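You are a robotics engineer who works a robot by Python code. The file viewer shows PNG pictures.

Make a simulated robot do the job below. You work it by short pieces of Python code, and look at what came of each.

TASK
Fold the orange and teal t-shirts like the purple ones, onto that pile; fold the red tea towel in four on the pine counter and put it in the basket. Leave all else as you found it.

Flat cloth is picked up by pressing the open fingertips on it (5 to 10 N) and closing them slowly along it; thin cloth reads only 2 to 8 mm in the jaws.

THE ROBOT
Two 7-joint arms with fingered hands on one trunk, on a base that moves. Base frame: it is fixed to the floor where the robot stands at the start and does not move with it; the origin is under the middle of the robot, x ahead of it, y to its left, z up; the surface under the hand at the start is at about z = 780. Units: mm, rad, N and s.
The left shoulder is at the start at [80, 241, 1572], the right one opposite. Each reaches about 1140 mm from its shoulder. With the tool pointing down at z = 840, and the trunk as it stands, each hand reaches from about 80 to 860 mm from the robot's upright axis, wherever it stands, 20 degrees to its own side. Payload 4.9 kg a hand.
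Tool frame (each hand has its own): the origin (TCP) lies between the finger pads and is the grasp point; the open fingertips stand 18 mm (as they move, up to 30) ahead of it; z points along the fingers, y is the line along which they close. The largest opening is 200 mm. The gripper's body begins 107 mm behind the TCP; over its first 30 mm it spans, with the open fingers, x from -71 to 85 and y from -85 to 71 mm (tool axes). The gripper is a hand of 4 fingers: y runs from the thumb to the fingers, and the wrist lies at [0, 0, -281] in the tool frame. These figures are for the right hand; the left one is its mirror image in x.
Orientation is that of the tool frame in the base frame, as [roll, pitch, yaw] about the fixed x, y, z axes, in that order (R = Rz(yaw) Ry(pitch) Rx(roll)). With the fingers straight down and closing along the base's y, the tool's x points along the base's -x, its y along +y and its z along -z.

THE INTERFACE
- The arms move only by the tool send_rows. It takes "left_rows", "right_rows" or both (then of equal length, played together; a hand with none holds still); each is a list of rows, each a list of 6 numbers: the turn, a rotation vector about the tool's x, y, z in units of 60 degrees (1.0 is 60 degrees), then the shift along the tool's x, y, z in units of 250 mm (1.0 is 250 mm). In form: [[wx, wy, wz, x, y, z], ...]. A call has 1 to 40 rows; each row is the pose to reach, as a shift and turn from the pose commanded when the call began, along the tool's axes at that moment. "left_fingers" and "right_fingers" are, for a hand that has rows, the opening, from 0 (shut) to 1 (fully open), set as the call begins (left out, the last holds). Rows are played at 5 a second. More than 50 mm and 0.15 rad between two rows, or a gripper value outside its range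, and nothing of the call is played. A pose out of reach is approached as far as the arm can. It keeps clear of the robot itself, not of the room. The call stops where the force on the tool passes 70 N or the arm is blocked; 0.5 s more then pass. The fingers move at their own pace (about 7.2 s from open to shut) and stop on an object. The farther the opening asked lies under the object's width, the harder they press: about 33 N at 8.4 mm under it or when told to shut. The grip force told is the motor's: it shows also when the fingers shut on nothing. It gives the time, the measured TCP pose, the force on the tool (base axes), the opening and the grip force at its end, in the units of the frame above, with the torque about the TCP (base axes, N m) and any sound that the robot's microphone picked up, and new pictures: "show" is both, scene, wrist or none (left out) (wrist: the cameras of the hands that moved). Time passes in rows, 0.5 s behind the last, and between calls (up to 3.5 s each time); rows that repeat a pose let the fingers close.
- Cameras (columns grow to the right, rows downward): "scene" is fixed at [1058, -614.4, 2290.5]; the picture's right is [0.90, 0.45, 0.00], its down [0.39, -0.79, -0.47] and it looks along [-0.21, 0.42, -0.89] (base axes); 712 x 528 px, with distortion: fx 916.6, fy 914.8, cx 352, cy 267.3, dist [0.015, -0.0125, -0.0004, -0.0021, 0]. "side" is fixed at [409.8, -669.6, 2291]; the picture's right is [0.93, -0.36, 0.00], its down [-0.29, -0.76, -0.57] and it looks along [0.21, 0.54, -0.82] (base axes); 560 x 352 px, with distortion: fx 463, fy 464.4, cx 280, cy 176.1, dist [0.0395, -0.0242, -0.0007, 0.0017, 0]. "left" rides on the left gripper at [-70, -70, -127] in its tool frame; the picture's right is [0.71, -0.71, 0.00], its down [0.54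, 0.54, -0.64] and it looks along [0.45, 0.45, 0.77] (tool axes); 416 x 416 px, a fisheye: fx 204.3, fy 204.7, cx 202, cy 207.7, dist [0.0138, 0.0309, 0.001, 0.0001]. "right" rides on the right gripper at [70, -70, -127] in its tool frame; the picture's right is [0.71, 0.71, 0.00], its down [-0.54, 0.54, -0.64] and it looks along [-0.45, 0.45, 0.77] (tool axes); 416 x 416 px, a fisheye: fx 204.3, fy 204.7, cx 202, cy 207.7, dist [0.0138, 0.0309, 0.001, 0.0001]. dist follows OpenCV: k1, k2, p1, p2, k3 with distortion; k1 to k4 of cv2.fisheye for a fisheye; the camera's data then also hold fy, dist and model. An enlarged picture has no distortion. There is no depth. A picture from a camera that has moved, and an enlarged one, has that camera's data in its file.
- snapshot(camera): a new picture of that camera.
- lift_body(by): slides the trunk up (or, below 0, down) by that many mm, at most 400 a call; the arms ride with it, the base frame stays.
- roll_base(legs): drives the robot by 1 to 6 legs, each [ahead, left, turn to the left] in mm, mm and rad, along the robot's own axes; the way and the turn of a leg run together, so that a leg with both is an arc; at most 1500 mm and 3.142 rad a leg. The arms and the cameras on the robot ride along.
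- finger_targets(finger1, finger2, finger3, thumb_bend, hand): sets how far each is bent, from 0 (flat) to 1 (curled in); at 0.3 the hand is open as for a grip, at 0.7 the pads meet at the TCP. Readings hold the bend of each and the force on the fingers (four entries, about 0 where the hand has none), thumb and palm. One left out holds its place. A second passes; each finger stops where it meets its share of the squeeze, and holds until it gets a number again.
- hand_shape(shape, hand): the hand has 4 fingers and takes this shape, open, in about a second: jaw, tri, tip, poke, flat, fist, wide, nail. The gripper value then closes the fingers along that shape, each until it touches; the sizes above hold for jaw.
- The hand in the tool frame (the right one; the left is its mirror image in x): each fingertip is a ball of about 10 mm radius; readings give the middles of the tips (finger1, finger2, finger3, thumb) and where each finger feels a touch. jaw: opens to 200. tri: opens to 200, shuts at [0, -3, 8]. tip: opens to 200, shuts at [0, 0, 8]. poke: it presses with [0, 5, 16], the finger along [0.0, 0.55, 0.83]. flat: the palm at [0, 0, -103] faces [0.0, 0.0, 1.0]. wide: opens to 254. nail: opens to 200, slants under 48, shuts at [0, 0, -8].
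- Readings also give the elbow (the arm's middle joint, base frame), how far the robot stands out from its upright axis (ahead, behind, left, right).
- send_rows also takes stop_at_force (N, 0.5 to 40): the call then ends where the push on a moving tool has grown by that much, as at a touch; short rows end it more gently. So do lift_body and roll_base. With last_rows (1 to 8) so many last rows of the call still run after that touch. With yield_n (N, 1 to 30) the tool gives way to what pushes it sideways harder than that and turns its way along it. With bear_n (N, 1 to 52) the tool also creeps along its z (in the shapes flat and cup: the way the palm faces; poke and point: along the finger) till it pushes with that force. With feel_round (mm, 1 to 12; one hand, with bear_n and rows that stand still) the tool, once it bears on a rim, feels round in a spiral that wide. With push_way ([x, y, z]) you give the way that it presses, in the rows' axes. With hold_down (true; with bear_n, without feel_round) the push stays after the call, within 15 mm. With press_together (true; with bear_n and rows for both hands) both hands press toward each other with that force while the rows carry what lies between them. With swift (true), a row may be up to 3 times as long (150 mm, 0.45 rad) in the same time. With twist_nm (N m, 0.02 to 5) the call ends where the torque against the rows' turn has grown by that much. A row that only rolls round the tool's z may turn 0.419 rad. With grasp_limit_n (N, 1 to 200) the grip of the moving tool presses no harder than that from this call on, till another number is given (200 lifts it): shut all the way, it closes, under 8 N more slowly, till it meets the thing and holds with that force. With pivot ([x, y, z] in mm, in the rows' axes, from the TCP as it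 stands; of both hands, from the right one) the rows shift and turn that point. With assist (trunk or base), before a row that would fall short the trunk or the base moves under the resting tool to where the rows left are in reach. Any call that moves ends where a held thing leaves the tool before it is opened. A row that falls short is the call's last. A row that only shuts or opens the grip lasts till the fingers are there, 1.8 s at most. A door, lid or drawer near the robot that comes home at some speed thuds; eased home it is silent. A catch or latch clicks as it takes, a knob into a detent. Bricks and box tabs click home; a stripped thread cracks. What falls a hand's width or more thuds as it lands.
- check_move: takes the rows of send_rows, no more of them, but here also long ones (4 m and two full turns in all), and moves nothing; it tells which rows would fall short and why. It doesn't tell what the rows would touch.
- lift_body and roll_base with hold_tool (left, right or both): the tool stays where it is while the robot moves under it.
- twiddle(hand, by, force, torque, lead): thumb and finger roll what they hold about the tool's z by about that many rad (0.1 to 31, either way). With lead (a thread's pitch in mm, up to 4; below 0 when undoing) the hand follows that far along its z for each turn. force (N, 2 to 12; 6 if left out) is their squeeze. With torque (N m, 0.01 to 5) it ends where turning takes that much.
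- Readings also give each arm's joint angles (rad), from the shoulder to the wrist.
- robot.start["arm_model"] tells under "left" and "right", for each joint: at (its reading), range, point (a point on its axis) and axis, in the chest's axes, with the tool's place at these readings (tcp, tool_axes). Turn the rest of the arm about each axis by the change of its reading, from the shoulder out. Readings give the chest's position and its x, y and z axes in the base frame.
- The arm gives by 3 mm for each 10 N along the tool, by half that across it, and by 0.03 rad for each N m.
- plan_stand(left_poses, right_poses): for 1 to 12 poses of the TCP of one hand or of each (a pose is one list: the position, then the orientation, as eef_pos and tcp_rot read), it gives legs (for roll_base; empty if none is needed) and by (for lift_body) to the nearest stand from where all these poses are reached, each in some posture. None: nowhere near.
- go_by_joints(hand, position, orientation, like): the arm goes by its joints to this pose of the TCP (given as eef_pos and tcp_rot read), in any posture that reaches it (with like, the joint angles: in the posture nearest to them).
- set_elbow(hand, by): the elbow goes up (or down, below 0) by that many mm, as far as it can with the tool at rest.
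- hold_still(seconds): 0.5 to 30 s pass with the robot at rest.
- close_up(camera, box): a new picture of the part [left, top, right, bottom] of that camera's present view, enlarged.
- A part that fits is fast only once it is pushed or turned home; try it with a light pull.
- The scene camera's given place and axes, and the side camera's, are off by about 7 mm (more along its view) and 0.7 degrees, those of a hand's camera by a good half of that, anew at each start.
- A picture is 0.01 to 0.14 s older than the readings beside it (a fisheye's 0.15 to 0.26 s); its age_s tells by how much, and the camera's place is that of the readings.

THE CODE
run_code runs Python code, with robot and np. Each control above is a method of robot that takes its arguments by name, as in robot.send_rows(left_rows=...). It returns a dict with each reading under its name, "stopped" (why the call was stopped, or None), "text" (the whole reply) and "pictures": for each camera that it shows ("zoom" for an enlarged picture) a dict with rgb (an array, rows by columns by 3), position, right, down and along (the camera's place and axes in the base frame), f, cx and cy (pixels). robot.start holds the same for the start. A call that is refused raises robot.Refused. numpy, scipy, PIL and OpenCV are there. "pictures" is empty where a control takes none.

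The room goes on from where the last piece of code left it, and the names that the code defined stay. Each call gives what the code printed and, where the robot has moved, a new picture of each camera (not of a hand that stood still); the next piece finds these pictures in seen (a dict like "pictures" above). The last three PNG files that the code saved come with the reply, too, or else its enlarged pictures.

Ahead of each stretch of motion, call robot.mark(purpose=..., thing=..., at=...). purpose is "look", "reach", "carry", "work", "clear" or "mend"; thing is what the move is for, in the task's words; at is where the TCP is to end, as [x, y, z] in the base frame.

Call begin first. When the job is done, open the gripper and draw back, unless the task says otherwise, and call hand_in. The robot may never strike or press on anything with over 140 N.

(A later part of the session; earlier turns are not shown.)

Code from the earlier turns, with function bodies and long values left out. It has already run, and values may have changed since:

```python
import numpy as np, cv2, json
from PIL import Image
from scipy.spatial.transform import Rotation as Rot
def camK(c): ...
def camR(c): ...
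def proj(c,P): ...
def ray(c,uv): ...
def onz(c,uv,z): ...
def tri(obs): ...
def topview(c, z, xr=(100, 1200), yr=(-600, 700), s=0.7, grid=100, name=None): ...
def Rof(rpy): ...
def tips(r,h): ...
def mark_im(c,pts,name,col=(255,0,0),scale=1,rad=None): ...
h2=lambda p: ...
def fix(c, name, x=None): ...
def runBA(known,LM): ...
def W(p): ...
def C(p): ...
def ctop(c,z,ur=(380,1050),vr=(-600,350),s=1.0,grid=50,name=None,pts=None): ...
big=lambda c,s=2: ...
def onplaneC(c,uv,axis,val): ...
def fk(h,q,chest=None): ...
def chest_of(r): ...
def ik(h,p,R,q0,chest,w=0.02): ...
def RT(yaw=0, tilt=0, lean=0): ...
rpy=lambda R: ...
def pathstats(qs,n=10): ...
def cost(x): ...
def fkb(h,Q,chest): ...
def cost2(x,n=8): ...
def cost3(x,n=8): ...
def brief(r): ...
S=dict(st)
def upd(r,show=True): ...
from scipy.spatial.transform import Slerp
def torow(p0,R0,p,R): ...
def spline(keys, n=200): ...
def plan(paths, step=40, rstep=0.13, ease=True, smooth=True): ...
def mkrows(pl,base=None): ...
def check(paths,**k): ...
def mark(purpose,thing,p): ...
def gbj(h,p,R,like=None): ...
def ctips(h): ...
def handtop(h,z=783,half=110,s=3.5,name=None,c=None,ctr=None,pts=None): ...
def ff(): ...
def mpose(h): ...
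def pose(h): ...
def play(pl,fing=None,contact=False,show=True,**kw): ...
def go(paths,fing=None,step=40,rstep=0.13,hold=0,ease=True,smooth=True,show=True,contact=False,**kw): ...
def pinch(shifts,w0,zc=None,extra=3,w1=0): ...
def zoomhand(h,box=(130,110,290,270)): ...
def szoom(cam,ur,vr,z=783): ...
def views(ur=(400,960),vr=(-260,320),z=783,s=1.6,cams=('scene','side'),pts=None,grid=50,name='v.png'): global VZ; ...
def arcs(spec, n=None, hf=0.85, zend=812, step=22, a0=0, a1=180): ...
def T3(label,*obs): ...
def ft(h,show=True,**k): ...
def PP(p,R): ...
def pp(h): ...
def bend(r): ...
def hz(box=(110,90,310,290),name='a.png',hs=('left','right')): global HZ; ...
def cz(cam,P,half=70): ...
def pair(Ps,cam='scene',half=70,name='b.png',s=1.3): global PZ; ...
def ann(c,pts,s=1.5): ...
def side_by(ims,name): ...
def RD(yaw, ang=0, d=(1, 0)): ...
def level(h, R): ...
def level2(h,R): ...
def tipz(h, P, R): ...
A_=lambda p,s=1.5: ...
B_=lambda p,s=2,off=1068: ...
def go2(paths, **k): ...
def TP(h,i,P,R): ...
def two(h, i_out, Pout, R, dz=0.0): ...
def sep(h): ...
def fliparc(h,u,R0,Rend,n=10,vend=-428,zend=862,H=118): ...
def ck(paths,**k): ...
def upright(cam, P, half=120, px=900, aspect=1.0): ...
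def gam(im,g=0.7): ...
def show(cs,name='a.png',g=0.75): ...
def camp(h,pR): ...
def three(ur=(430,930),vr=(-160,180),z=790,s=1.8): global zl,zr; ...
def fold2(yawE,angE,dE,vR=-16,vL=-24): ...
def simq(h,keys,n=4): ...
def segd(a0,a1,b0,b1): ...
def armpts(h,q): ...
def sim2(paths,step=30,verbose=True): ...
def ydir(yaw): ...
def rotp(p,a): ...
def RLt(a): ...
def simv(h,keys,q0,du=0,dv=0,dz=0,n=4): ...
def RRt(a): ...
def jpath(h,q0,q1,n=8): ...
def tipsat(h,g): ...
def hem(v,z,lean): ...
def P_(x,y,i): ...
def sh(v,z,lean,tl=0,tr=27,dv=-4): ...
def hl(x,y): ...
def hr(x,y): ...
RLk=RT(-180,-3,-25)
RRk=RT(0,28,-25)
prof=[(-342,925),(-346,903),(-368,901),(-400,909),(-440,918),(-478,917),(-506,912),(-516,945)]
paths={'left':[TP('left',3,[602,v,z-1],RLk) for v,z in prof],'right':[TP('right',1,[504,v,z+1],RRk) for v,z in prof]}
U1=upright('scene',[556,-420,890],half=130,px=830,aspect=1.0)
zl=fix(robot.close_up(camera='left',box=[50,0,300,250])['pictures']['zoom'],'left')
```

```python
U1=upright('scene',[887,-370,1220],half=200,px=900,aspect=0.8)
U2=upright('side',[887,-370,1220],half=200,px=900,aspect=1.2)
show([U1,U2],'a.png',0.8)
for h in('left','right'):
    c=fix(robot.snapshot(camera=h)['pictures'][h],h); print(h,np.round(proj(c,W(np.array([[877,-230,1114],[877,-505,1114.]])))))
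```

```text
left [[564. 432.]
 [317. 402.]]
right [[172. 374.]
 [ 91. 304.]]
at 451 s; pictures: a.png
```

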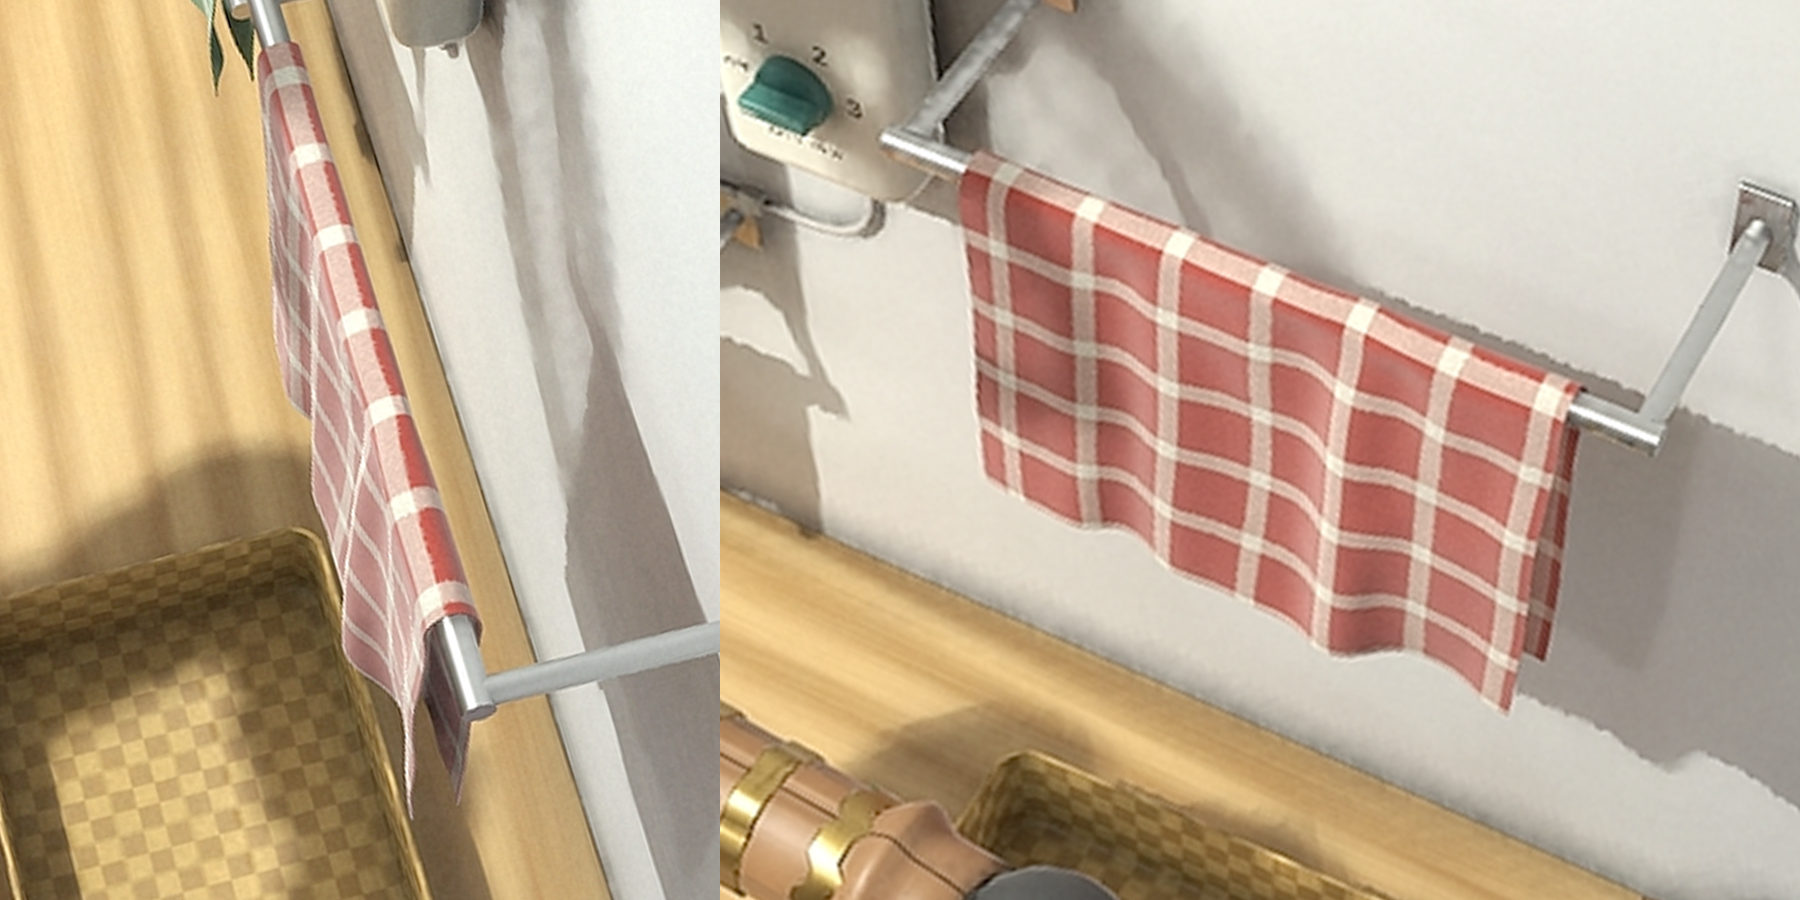

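```python
FR=T3('front right',(U1,(411,820)),(U2,(1508-720,714)))
BR=T3('back right',(U1,(458,805)),(U2,(1543-720,661)))
FL=T3('front left',(U1,(287,398)),(U2,(985-720,474)))
T3('wave1',(U1,(345,655)),(U2,(1322-720,652)))
T3('wave2',(U1,(313,503)),(U2,(1172-720,567)))
T3('rail right end',(U1,(481,712)),(U2,(1660-720,440)))
T3('top right',(U1,(452,615)),(U2,(1577-720,392)))
T3('top left',(U1,(278,45)),(U2,(975-720,155)))
U3=upright('scene',[885,-500,1130],half=60,px=800,aspect=0.8)
U4=upright('side',[885,-500,1130],half=60,px=800,aspect=0.8)
U5=upright('scene',[875,-245,1130],half=60,px=800,aspect=0.8)
show([U3,U4,U5],'a.png',0.8)
```

```text
front right [ 875.8 -504.5 1117.3] [1.1 1.1]
back right [ 895.2 -511.4 1139.3] [1.1 1.1]
front left [ 882.1 -239.5 1102.7] [24. 24.]
wave1 [ 868.3 -414.2 1114.1] [2.4 2.4]
wave2 [ 873.3 -333.4 1121.2] [4.1 4.1]
rail right end [ 886.8 -551.6 1330.2] [1.1 1.1]
top right [ 885.3 -514.9 1341.3] [1. 1.]
top left [ 886.3 -233.3 1341.2] [0.7 0.7]
at 451 s; pictures: a.png
```

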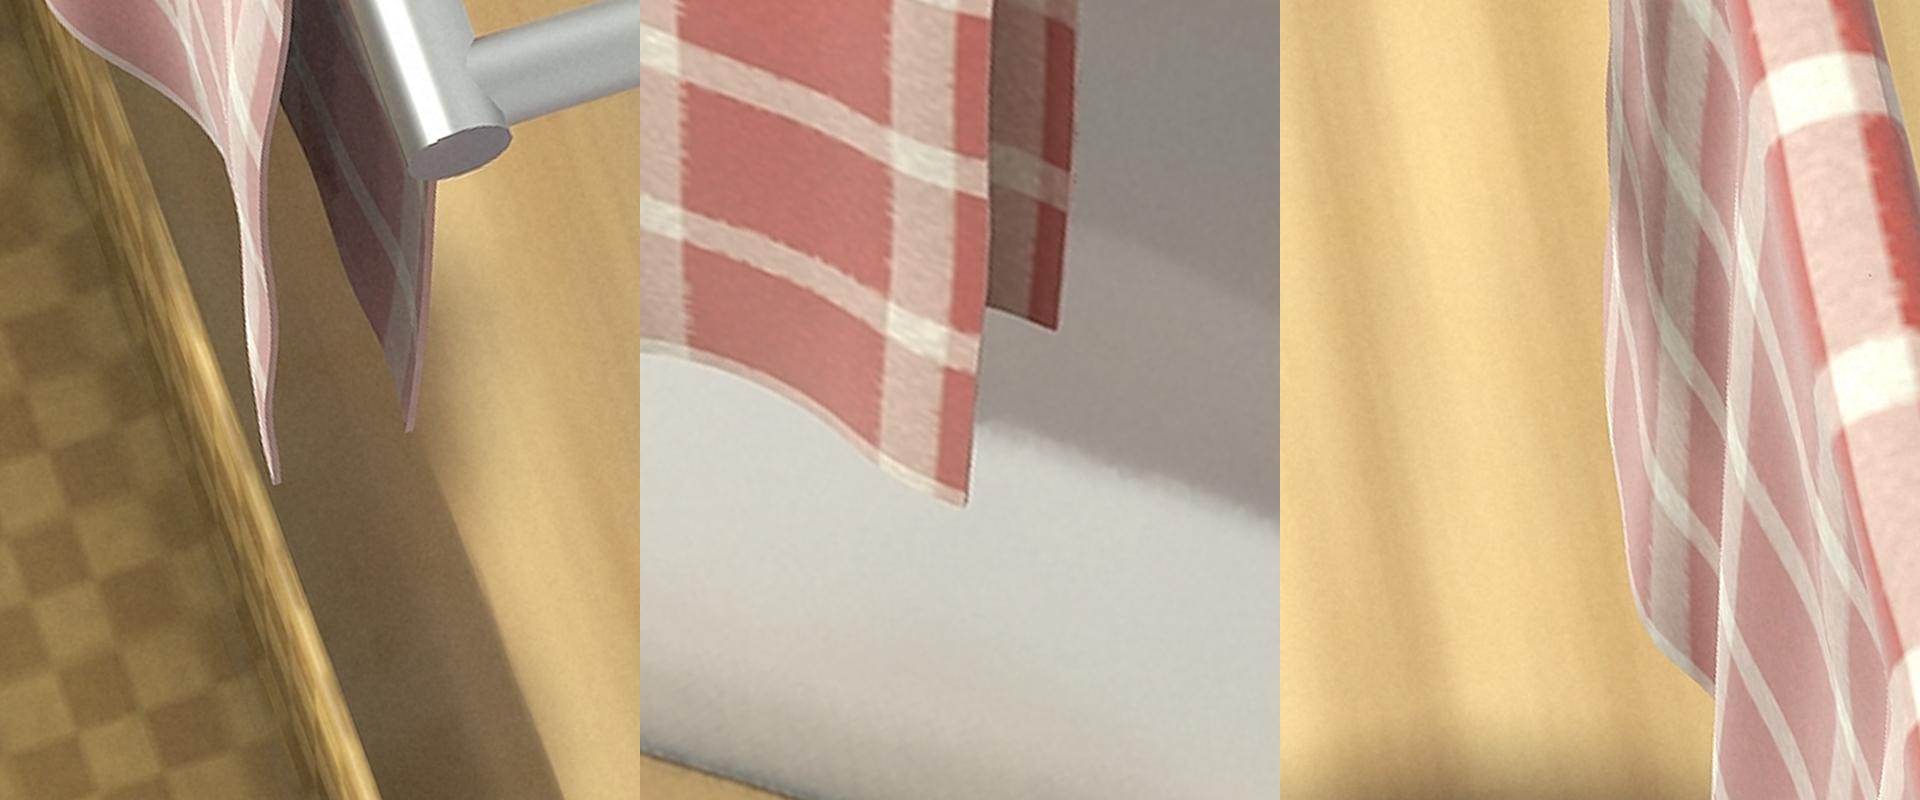

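```python
print('front left',np.round(C(onz(U2,(985-720,474),1117)),1))
def RE_(h,el,inw=29.5):
    # fingers at elevation el (in the u-z plane), pointing inward by inw; finger2 on the lower/near side
    s=-1 if h=='left' else 1; e=np.radians(el); i=np.radians(inw)
    d=np.array([np.cos(e)*np.cos(i),s*np.sin(i),np.sin(e)*np.cos(i)])
    y=np.array([np.sin(e),0,-np.cos(e)])
    return np.c_[np.cross(y,d),y,d]
def RG_(h,el=47.6,inw=29.5):
    R=RE_(h,el,inw); d=R[:,2]; y=np.array([1.,0,0])-d[0]*d; y/=np.linalg.norm(y); return np.c_[np.cross(y,d),y,d]
GL=np.array([876,-256,1133.]); GR=np.array([876,-488,1133.])
RgL=RG_('left'); RgR=RG_('right'); print(np.round(RgR,2))
def mid(R0,R1,t): return Slerp([0,1],Rot.from_matrix([R0,R1]))(t).as_matrix()
L_=[PP([650,-450,1000],mid(mpose('left')[1],RE_('left',-60),0.45)),PP([720,-330,1020],RE_('left',-45)),PP([780,-250,1045],RE_('left',0)),PP(GL-85*RgL[:,2],RgL)]
R_=[PP([560,-545,1000],mid(mpose('right')[1],RE_('right',-60),0.45)),PP([670,-550,1020],RE_('right',-45)),PP([770,-540,1045],RE_('right',0)),PP(GR-85*RgR[:,2],RgR)]
paths={'left':L_,'right':R_}
print(ck(paths,step=40)); sim2(paths,step=45)
for h in paths: print(h,[np.round(p-281*R[:,2]).tolist() for p,R in paths[h]],[np.round(camp(h,x)).tolist() for x in paths[h]])
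```

```text
front left [ 885.2 -220.3 1117. ]
[[-0.    0.81  0.59]
 [-0.79 -0.36  0.49]
 [ 0.61 -0.47  0.64]]
32 rows: every row is in reach
0 [[243, 233], [241, 160]] {'left': ([1.7, 1.1, -1.1, -0.0], np.float64(0.0), [596, -1, 1277]), 'right': ([2.4, 0.5, -1.6, 0.4], np.float64(0.0), [437, -767, 1420])}
2 [[254, 241], [250, 164]] {'left': ([1.7, 1.1, -1.1, -0.1], np.float64(0.0), [606, 11, 1300]), 'right': ([2.4, 0.4, -1.5, 0.3], np.float64(0.0), [438, -771, 1455])}
4 [[266, 250], [260, 172]] {'left': ([1.8, 1.0, -1.1, -0.3], np.float64(0.0), [616, 26, 1326]), 'right': ([2.4, 0.2, -1.4, 0.2], np.float64(0.0), [423, -789, 1482])}
6 [[282, 265], [276, 186]] {'left': ([1.9, 1.0, -1.1, -0.4], np.float64(0.0), [623, 44, 1353]), 'right': ([2.4, 0.1, -1.2, -0.1], np.float64(0.0), [387, -822, 1501])}
8 [[304, 283], [297, 204]] {'left': ([2.0, 0.8, -1.0, -0.5], np.float64(0.0), [628, 60, 1379]), 'right': ([2.4, -0.1, -1.0, -0.2], np.float64(0.0), [357, -844, 1514])}
10 [[334, 307], [326, 228]] {'left': ([2.0, 0.7, -1.0, -0.6], np.float64(0.0), [630, 76, 1401]), 'right': ([2.3, -0.2, -0.9, -0.4], np.float64(0.0), [334, -859, 1521])}
12 [[381, 344], [368, 261]] {'left': ([2.1, 0.4, -1.0, -0.6], np.float64(0.0), [629, 94, 1418]), 'right': ([2.2, -0.4, -0.7, -0.4], np.float64(0.0), [321, -866, 1529])}
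14 [[445, 390], [418, 300]] {'left': ([2.1, 0.2, -1.0, -0.7], np.float64(0.0), [625, 117, 1431]), 'right': ([2.1, -0.6, -0.4, -0.4], np.float64(0.0), [304, -876, 1523])}
16 [[512, 440], [464, 341]] {'left': ([2.2, -0.1, -1.0, -0.8], np.float64(0.0), [616, 144, 1433]), 'right': ([2.0, -0.9, -0.2, -0.5], np.float64(0.0), [271, -893, 1480])}
18 [[541, 471], [488, 370]] {'left': ([2.1, -0.4, -1.2, -0.8], np.float64(0.0), [602, 164, 1397]), 'right': ([1.9, -1.2, -0.3, -0.5], np.float64(0.0), [221, -898, 1377])}
20 [[565, 498], [507, 394]] {'left': ([2.0, -0.7, -1.3, -0.8], np.float64(0.0), [592, 172, 1368]), 'right': ([1.8, -1.6, -0.5, -0.3], np.float64(0.0), [237, -878, 1330])}
22 [[572, 509], [514, 405]] {'left': ([1.9, -1.0, -1.5, -0.9], np.float64(0.0), [579, 173, 1332]), 'right': ([1.6, -1.8, -0.7, -0.3], np.float64(0.0), [256, -853, 1289])}
24 [[571, 513], [515, 410]] {'left': ([1.7, -1.1, -1.5, -1.0], np.float64(0.0), [568, 169, 1303]), 'right': ([1.5, -1.9, -0.9, -0.4], np.float64(0.0), [273, -824, 1254])}
26 [[576, 520], [520, 416]] {'left': ([1.6, -1.3, -1.6, -1.1], np.float64(0.0), [563, 157, 1282]), 'right': ([1.3, -2.0, -1.1, -0.5], np.float64(0.0), [297, -791, 1226])}
28 [[585, 527], [526, 422]] {'left': ([1.4, -1.4, -1.7, -1.1], np.float64(0.0), [562, 141, 1268]), 'right': ([1.1, -2.1, -1.3, -0.5], np.float64(0.0), [324, -753, 1206])}
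30 [[595, 533], [533, 427]] {'left': ([1.3, -1.4, -1.8, -1.2], np.float64(0.0), [562, 122, 1257]), 'right': ([0.8, -2.2, -1.5, -0.6], np.float64(0.0), [351, -712, 1193])}
31 [[600, 536], [536, 429]] {'left': ([1.2, -1.4, -1.8, -1.2], np.float64(0.0), [562, 113, 1252]), 'right': ([0.7, -2.2, -1.5, -0.6], np.float64(0.0), [365, -689, 1187])}
left [[592.0, -347.0, 1264.0], [542.0, -188.0, 1198.0], [528.0, -108.0, 1045.0], [657.0, -72.0, 893.0]] [[622.0, -310.0, 1087.0], [711.0, -203.0, 1128.0], [697.0, -123.0, 1115.0], [690.0, -117.0, 1067.0]]
right [[373.0, -539.0, 1220.0], [492.0, -692.0, 1198.0], [518.0, -682.0, 1045.0], [657.0, -672.0, 893.0]] [[466.0, -641.0, 1100.0], [661.0, -677.0, 1128.0], [687.0, -667.0, 1115.0], [690.0, -627.0, 1067.0]]
at 451 s; pictures: scene, side
```

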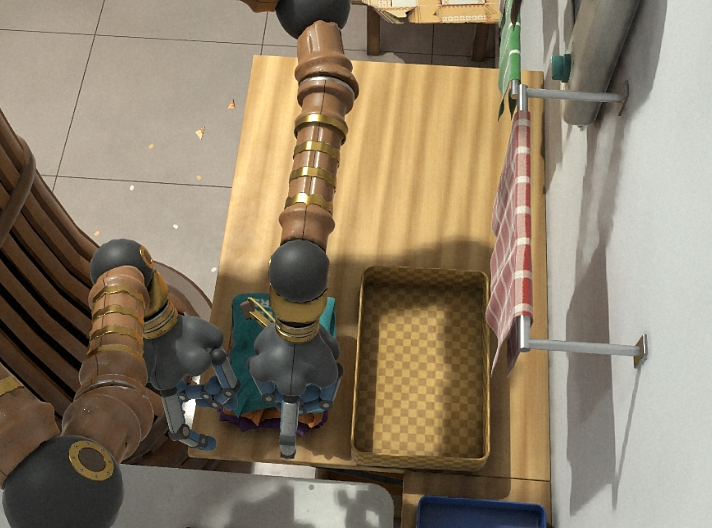

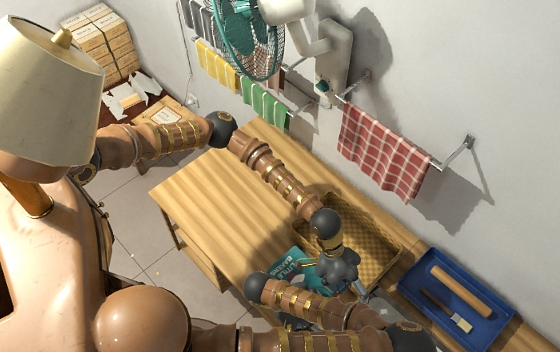

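```python
GL=np.array([880,-240,1135.])
RL0=mpose('left')[1]; RR0=mpose('right')[1]
L_=[PP([680,-440,965],mid(RL0,RE_('left',-35),0.3)),PP([740,-300,950],mid(RL0,RE_('left',-35),0.7)),PP([775,-225,975],RE_('left',-22)),PP([800,-205,1030],RE_('left',12)),PP(GL-75*RgL[:,2],RgL)]
R_=[PP([560,-550,985],mid(RR0,RE_('right',-35),0.3)),PP([660,-560,1000],mid(RR0,RE_('right',-35),0.7)),PP([740,-550,1015],RE_('right',-22)),PP([790,-535,1050],RE_('right',12)),PP(GR-75*RgR[:,2],RgR)]
paths={'left':L_,'right':R_}
print(ck(paths,step=40)); sim2(paths,step=45)
for h in paths: print(h,[np.round(p-281*R[:,2]).tolist() for p,R in paths[h]])
```

```text
32 rows: every row is in reach
0 [[245, 236], [244, 165]] {'left': ([1.7, 1.1, -1.1, -0.0], np.float64(0.0), [596, -1, 1277]), 'right': ([2.4, 0.5, -1.6, 0.4], np.float64(0.0), [439, -763, 1415])}
2 [[260, 247], [259, 178]] {'left': ([1.7, 1.1, -1.1, -0.1], np.float64(0.0), [606, 12, 1301]), 'right': ([2.4, 0.4, -1.6, 0.3], np.float64(0.0), [447, -758, 1437])}
4 [[276, 257], [275, 194]] {'left': ([1.8, 1.0, -1.1, -0.2], np.float64(0.0), [615, 28, 1325]), 'right': ([2.4, 0.2, -1.6, 0.2], np.float64(0.0), [435, -774, 1444])}
6 [[290, 267], [289, 213]] {'left': ([1.8, 0.9, -1.1, -0.3], np.float64(0.0), [621, 49, 1348]), 'right': ([2.4, 0.0, -1.5, -0.0], np.float64(0.0), [398, -810, 1436])}
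8 [[313, 288], [313, 242]] {'left': ([1.9, 0.7, -1.1, -0.4], np.float64(0.0), [622, 76, 1367]), 'right': ([2.3, -0.2, -1.3, -0.2], np.float64(0.0), [363, -839, 1438])}
10 [[358, 329], [358, 284]] {'left': ([2.0, 0.5, -1.0, -0.4], np.float64(0.0), [619, 106, 1381]), 'right': ([2.3, -0.3, -1.1, -0.4], np.float64(0.0), [339, -857, 1451])}
12 [[421, 381], [419, 331]] {'left': ([2.0, 0.2, -1.0, -0.5], np.float64(0.0), [613, 134, 1390]), 'right': ([2.2, -0.5, -0.9, -0.4], np.float64(0.0), [329, -864, 1468])}
14 [[478, 428], [470, 369]] {'left': ([2.0, -0.1, -1.1, -0.5], np.float64(0.0), [605, 154, 1388]), 'right': ([2.1, -0.7, -0.8, -0.4], np.float64(0.0), [325, -866, 1462])}
16 [[543, 481], [519, 407]] {'left': ([2.0, -0.4, -1.1, -0.6], np.float64(0.0), [598, 170, 1387]), 'right': ([2.0, -1.0, -0.7, -0.3], np.float64(0.0), [324, -866, 1452])}
18 [[609, 533], [559, 440]] {'left': ([2.0, -0.7, -1.1, -0.7], np.float64(0.0), [584, 193, 1376]), 'right': ([1.8, -1.3, -0.7, -0.2], np.float64(0.0), [336, -858, 1449])}
20 [[616, 545], [559, 445]] {'left': ([1.9, -0.9, -1.2, -0.8], np.float64(0.0), [555, 214, 1328]), 'right': ([1.7, -1.4, -0.9, -0.2], np.float64(0.0), [334, -851, 1394])}
22 [[616, 549], [553, 444]] {'left': ([1.8, -1.2, -1.4, -0.8], np.float64(0.0), [542, 212, 1298]), 'right': ([1.5, -1.6, -1.1, -0.3], np.float64(0.0), [341, -830, 1342])}
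24 [[603, 542], [543, 437]] {'left': ([1.7, -1.3, -1.5, -0.9], np.float64(0.0), [544, 193, 1282]), 'right': ([1.4, -1.7, -1.2, -0.4], np.float64(0.0), [349, -806, 1303])}
26 [[595, 537], [536, 433]] {'left': ([1.5, -1.3, -1.6, -1.0], np.float64(0.0), [548, 175, 1270]), 'right': ([1.2, -1.7, -1.3, -0.5], np.float64(0.0), [361, -777, 1273])}
28 [[596, 536], [536, 432]] {'left': ([1.4, -1.4, -1.7, -1.1], np.float64(0.0), [552, 156, 1262]), 'right': ([1.0, -1.8, -1.5, -0.6], np.float64(0.0), [375, -744, 1248])}
30 [[602, 539], [540, 433]] {'left': ([1.3, -1.5, -1.7, -1.2], np.float64(0.0), [555, 139, 1255]), 'right': ([0.8, -1.8, -1.6, -0.6], np.float64(0.0), [389, -707, 1226])}
31 [[606, 541], [543, 435]] {'left': ([1.2, -1.5, -1.7, -1.2], np.float64(0.0), [556, 131, 1252]), 'right': ([0.7, -1.9, -1.6, -0.6], np.float64(0.0), [396, -686, 1216])}
left [[613.0, -356.0, 1233.0], [568.0, -207.0, 1163.0], [542.0, -83.0, 1069.0], [554.0, -63.0, 978.0], [666.0, -61.0, 901.0]]
right [[359.0, -479.0, 1181.0], [422.0, -609.0, 1156.0], [507.0, -692.0, 1109.0], [544.0, -677.0, 998.0], [662.0, -667.0, 899.0]]
at 451 s; pictures: scene, side
```

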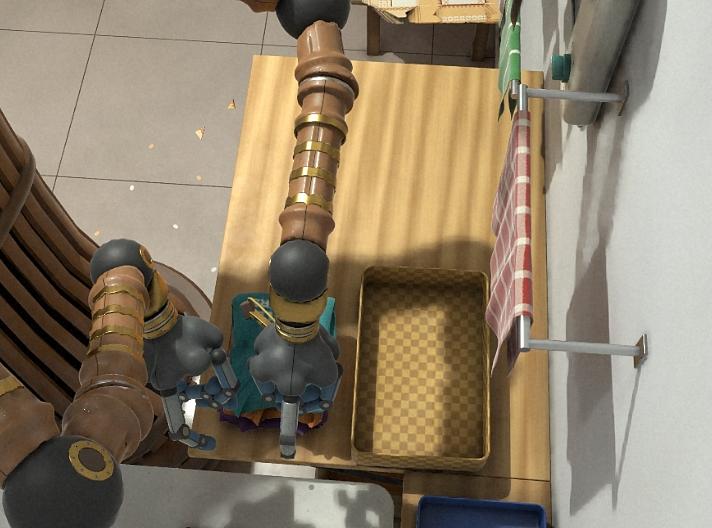

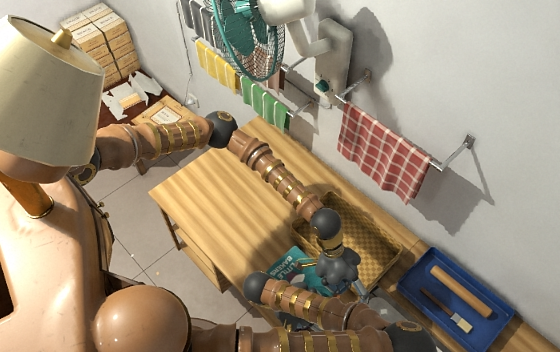

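```python
mark('reach','red tea towel (bottom corners)',GL)
r=upd(robot.set_elbow(hand='left',by=-70),False); print(C(S['left_elbow']))
r=go({h:v[:3] for h,v in paths.items()},step=40)
U1=upright('scene',[556,-400,880],half=150,px=900,aspect=1.0)
U2=upright('side',[556,-400,880],half=150,px=900,aspect=1.0)
show([U1,U2],'b.png',0.7)
```

```text
[ 551.48329246   -5.93111615 1206.        ]
20 rows
t=457.6 stopped=None
 left C=[ 768.5 -220.8  977.5] F=[-2.1 -2.4  1.5] w=65.1 gf=0.0 q=[ 0.96  1.24 -2.41  1.99 -0.71 -0.97 -0.93] elb=[ 518.  258. 1307.]
 right C=[ 733.6 -554.2 1017.2] F=[ 0.2 -1.1  2.5] w=75.0 gf=0.0 q=[ 1.18  1.28 -2.22  1.84 -1.44 -0.21 -0.39] elb=[ 208. -884. 1331.]
at 458 s; pictures: scene, right, left, side, b.png
```

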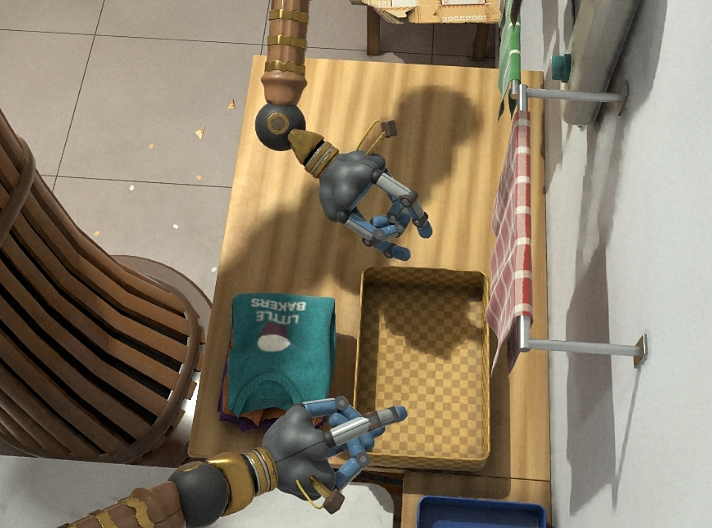

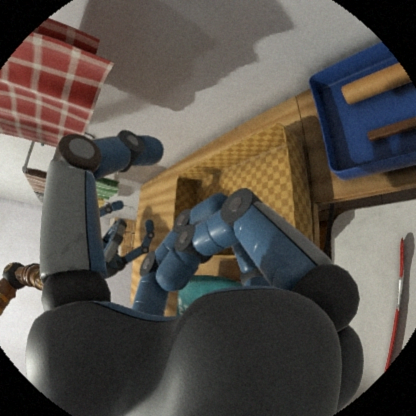

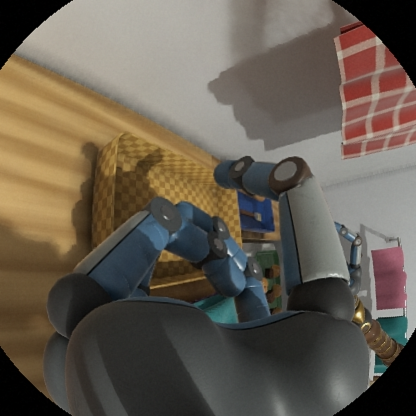

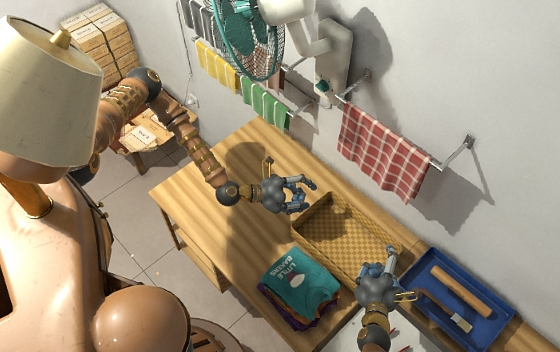

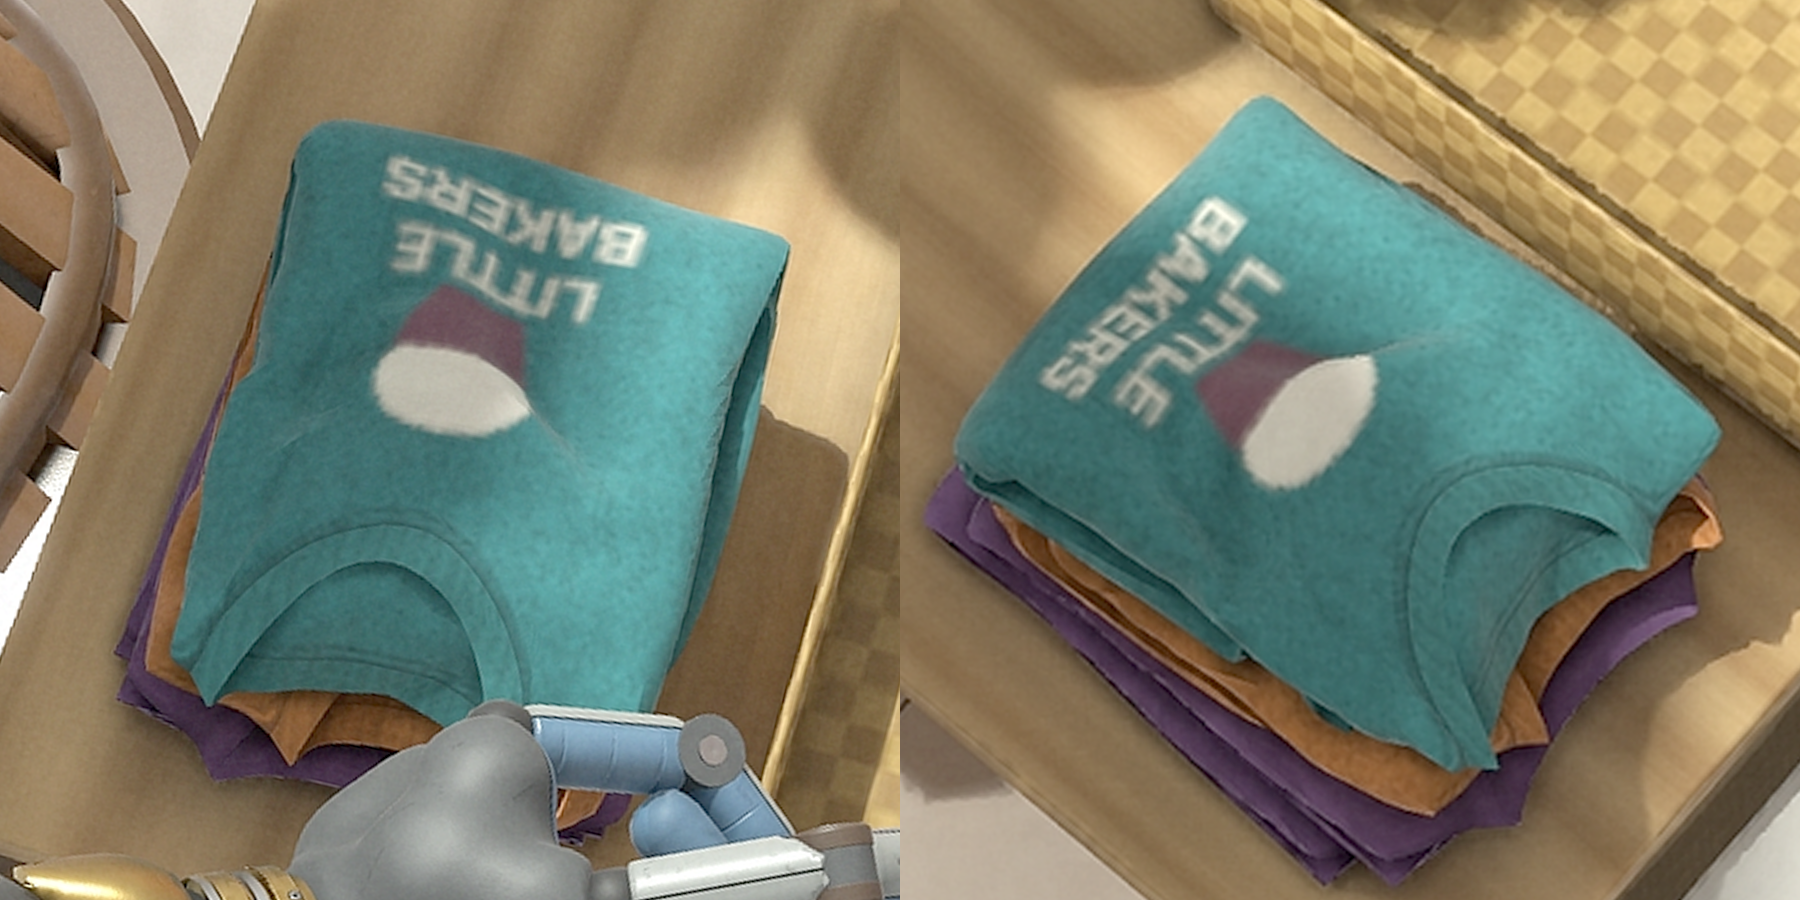

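```python
T3('teal neck near',(U1,(212,706)),(U2,(1497-900,768)))
T3('teal crease far',(U1,(788,242)),(U2,(1262-900,97)))
T3('teal crease near',(U1,(300,145)),(U2,(957-900,450)))
UL=upright('left',[880,-330,1140],half=90,px=700,aspect=1.4)
UR=upright('right',[880,-450,1140],half=90,px=700,aspect=1.4)
show([UL,UR],'a.png',0.8)
US=upright('side',[880,-240,1140],half=60,px=700,aspect=1.0); UC=upright('scene',[880,-240,1140],half=60,px=700,aspect=1.0); US2=upright('side',[880,-500,1140],half=60,px=700,aspect=0.8)
show([US,UC,US2],'b.png',0.8)
```

```text
teal neck near [ 507.5 -505.3  864. ] [0.5 0.5]
teal crease far [ 640.5 -286.1  866.6] [0.7 0.7]
teal crease near [ 471.2 -301.4  872.3] [3. 3.]
at 458 s; pictures: a.png, b.png
```

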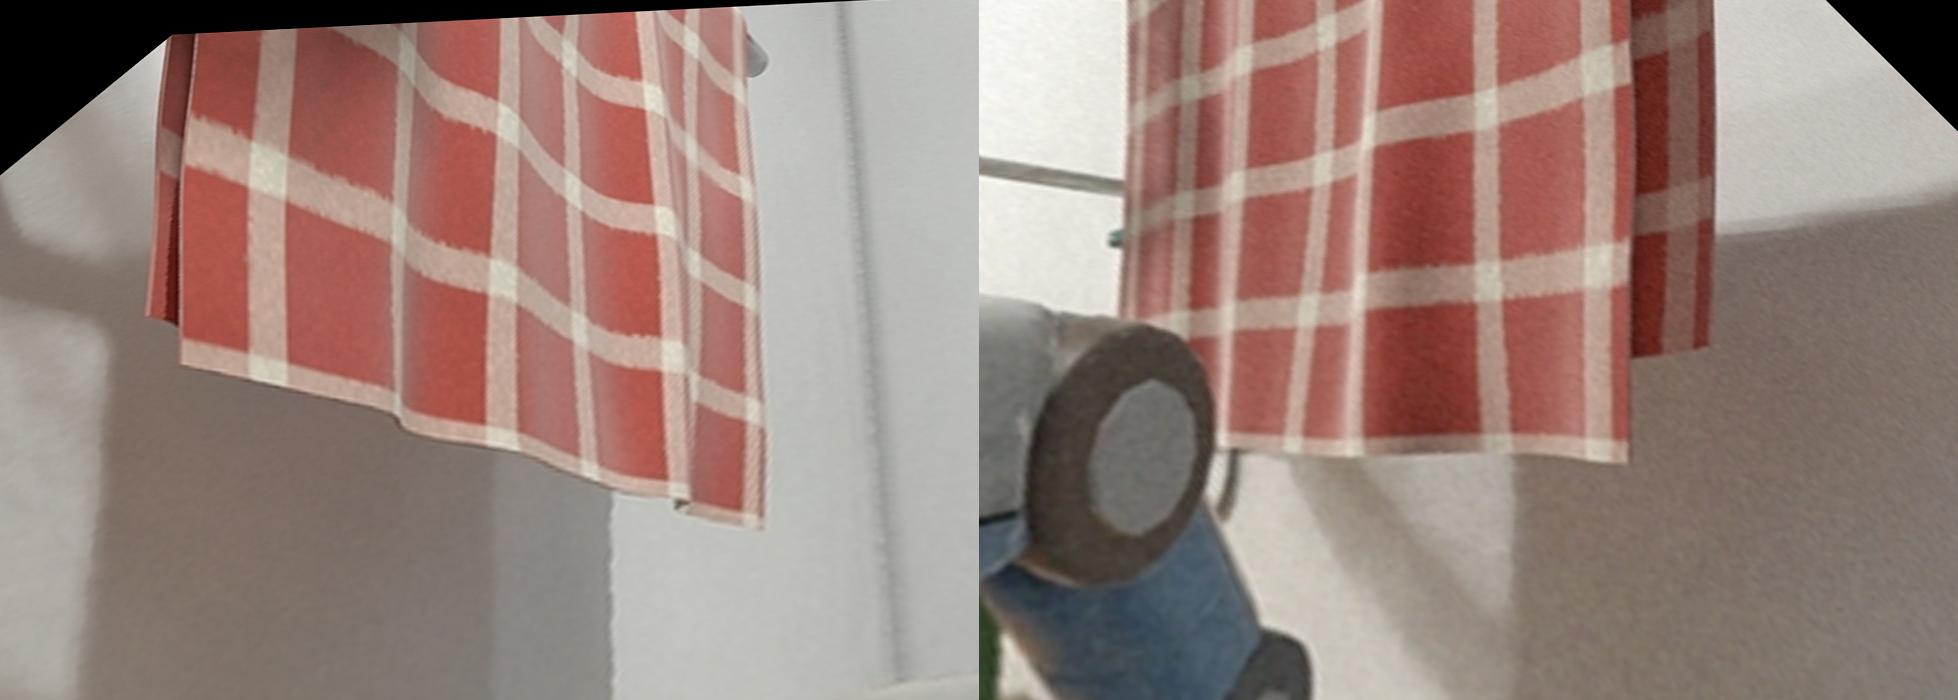

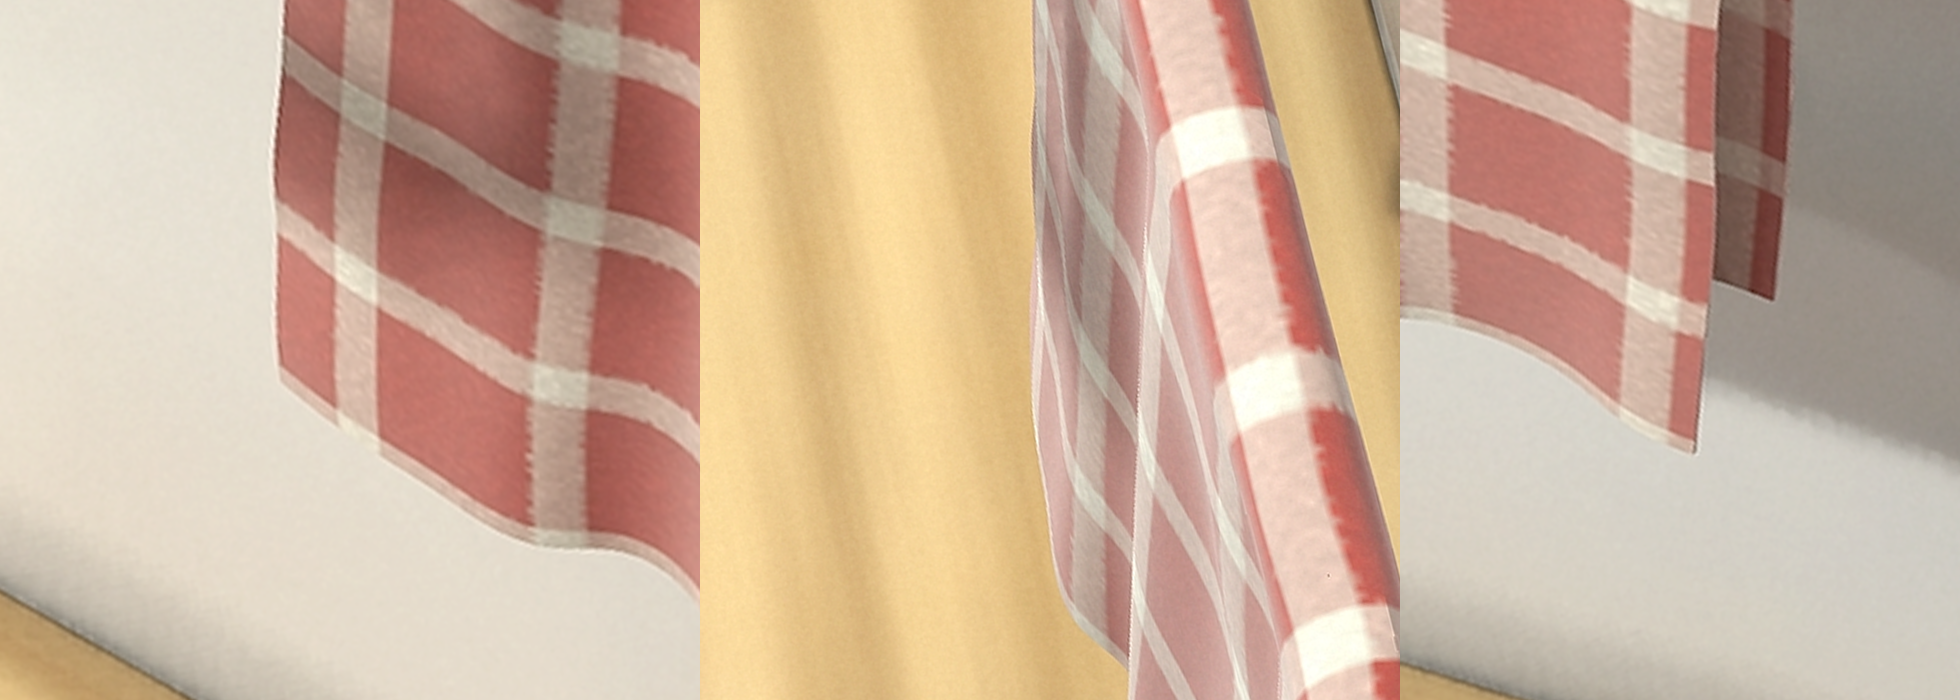

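```python
FL=T3('front left',(UL,(181,365)),(US,(280,380)))
T3('front left stripe',(UL,(268,383)),(US,(358,443)))
FR=T3('front right',(UR,(1628-980,463)),(US2,(1697-1400,454)),(UL,(765,529)))
T3('front right stripe',(UR,(1598-980,461)),(US2,(1645-1400,432)))
T3('back right',(UR,(1709-980,347)),(US2,(1775-1400,301)))
o=np.array(UL['position']); d=ray(UL,(146,316)); d=d[1] if isinstance(d,tuple) else d
print('back left',np.round(C(onz(UL,(146,316),1139)),1), np.round(C(o)))
for u in (885,895,905):
    dd=C(d); oo=C(o); print(np.round(oo+dd*(u-oo[0])/dd[0],1))
```

```text
front left [ 879.7 -226.5 1117.9] [2.9 2.9]
front left stripe [ 876.4 -245.1 1117.5] [2.7 2.7]
front right [ 877.2 -505.3 1109.6] [1.6 3.1 4.1]
front right stripe [ 880.8 -493.7 1111.3] [0.4 0.4]
back right [ 897.9 -511.8 1136.9] [0.8 0.8]
back left [ 924.3 -256.7 1139. ] [ 722.  -95. 1070.]
[[ 885.    67.7 1232.9]]
[[ 895.    77.7 1242.9]]
[[ 905.    87.7 1252.9]]
at 458 s; pictures: none, as the robot has not moved
```

```python
GL=np.array([878,-243,1132.]); GR=np.array([878,-489,1127.5])
ft('right',show=False,finger2=bend(27),thumb_bend=bend(30))
ft('left',show=False,finger2=bend(27),thumb_bend=bend(30))
print(S['right_fingertips'],S['left_fingertips'])
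paths={'left':[PP([805,-208,1030],RE_('left',12)),PP(GL-55*RgL[:,2],RgL)],'right':[PP([795,-532,1050],RE_('right',12)),PP(GR-55*RgR[:,2],RgR)]}
print(ck(paths,step=40)); sim2(paths,step=45)
```

```text
[[-26.8, 0.2, -61.8], [0.7, 26.4, 8.2], [16.2, 0.3, -31.2], [-0.3, -26.0, 5.8]] [[27.6, -0.1, -62.6], [-0.6, 28.0, 7.6], [-15.7, 0.3, -32.7], [0.3, -26.0, 5.2]]
13 rows: every row is in reach
0 [[612, 536], [559, 441]] {'left': ([2.0, -0.8, -1.0, -0.9], np.float64(0.0), [511, 256, 1300]), 'right': ([1.8, -1.6, -0.3, -0.3], np.float64(0.0), [218, -880, 1321])}
2 [[612, 542], [554, 441]] {'left': ([1.9, -1.0, -1.1, -0.9], np.float64(0.0), [502, 253, 1282]), 'right': ([1.7, -1.8, -0.5, -0.2], np.float64(0.0), [237, -864, 1299])}
4 [[610, 544], [548, 439]] {'left': ([1.7, -1.3, -1.2, -0.8], np.float64(0.0), [502, 238, 1263]), 'right': ([1.5, -1.9, -0.8, -0.2], np.float64(0.0), [262, -836, 1266])}
6 [[593, 533], [533, 428]] {'left': ([1.6, -1.4, -1.3, -0.9], np.float64(0.0), [507, 217, 1248]), 'right': ([1.4, -2.0, -1.0, -0.3], np.float64(0.0), [282, -804, 1233])}
8 [[583, 525], [524, 420]] {'left': ([1.5, -1.5, -1.4, -1.1], np.float64(0.0), [515, 194, 1238]), 'right': ([1.2, -2.1, -1.1, -0.4], np.float64(0.0), [310, -766, 1209])}
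10 [[581, 522], [521, 416]] {'left': ([1.4, -1.6, -1.5, -1.1], np.float64(0.0), [525, 170, 1233]), 'right': ([0.9, -2.2, -1.3, -0.5], np.float64(0.0), [342, -723, 1195])}
12 [[585, 520], [522, 413]] {'left': ([1.2, -1.7, -1.6, -1.2], np.float64(0.0), [533, 150, 1230]), 'right': ([0.7, -2.2, -1.5, -0.6], np.float64(0.0), [372, -679, 1188])}
at 460 s; pictures: scene, right, side
```

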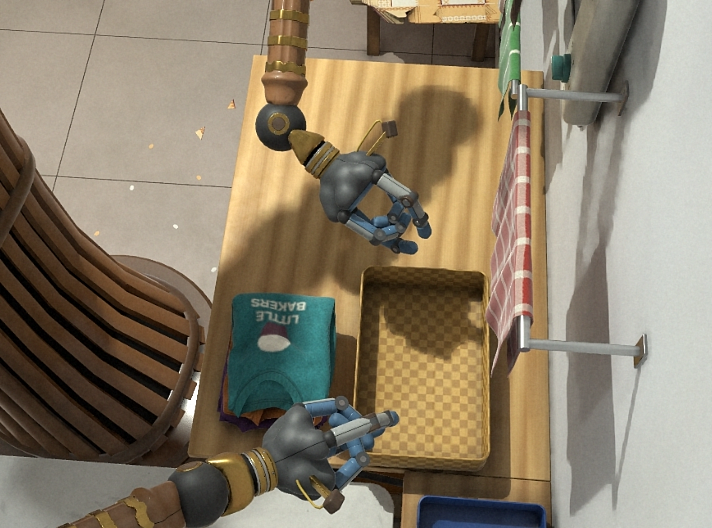

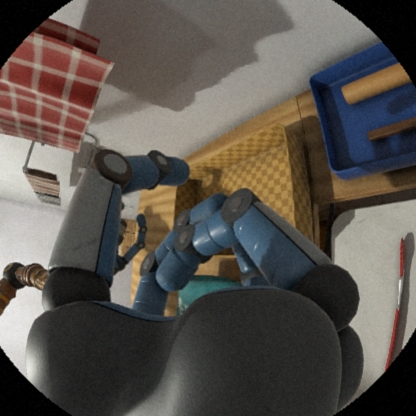

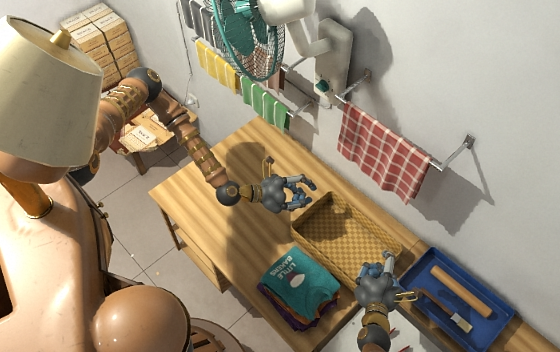

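```python
r=go(paths,step=40,hold=1)
hz(box=(120,70,330,280))
im=np.array(Image.open('a.png'))
for i,(h,G) in enumerate((('left',GL),('right',GR))):
    uv=proj(HZ[h],W(G))*2; cv2.circle(im,(int(uv[0])+832*i,int(uv[1])),6,(0,255,0),2)
Image.fromarray(im).save('a.png')
```

```text
14 rows
t=464.4 stopped=None
 left C=[ 840.8 -211.5 1091.1] F=[-1.4 -1.3  1.7] w=62.9 gf=0.1 q=[ 0.78  0.99 -2.28  1.25 -1.78 -1.52 -1.21] elb=[ 514.  165. 1213.]
 right C=[ 841.7 -520.9 1086.9] F=[-1.5 -4.   3.8] w=62.3 gf=0.0 q=[ 0.58  0.88 -1.91  0.75 -2.26 -1.47 -0.55] elb=[ 363. -684. 1186.]
at 464 s; pictures: scene, right, left, side, a.png
```

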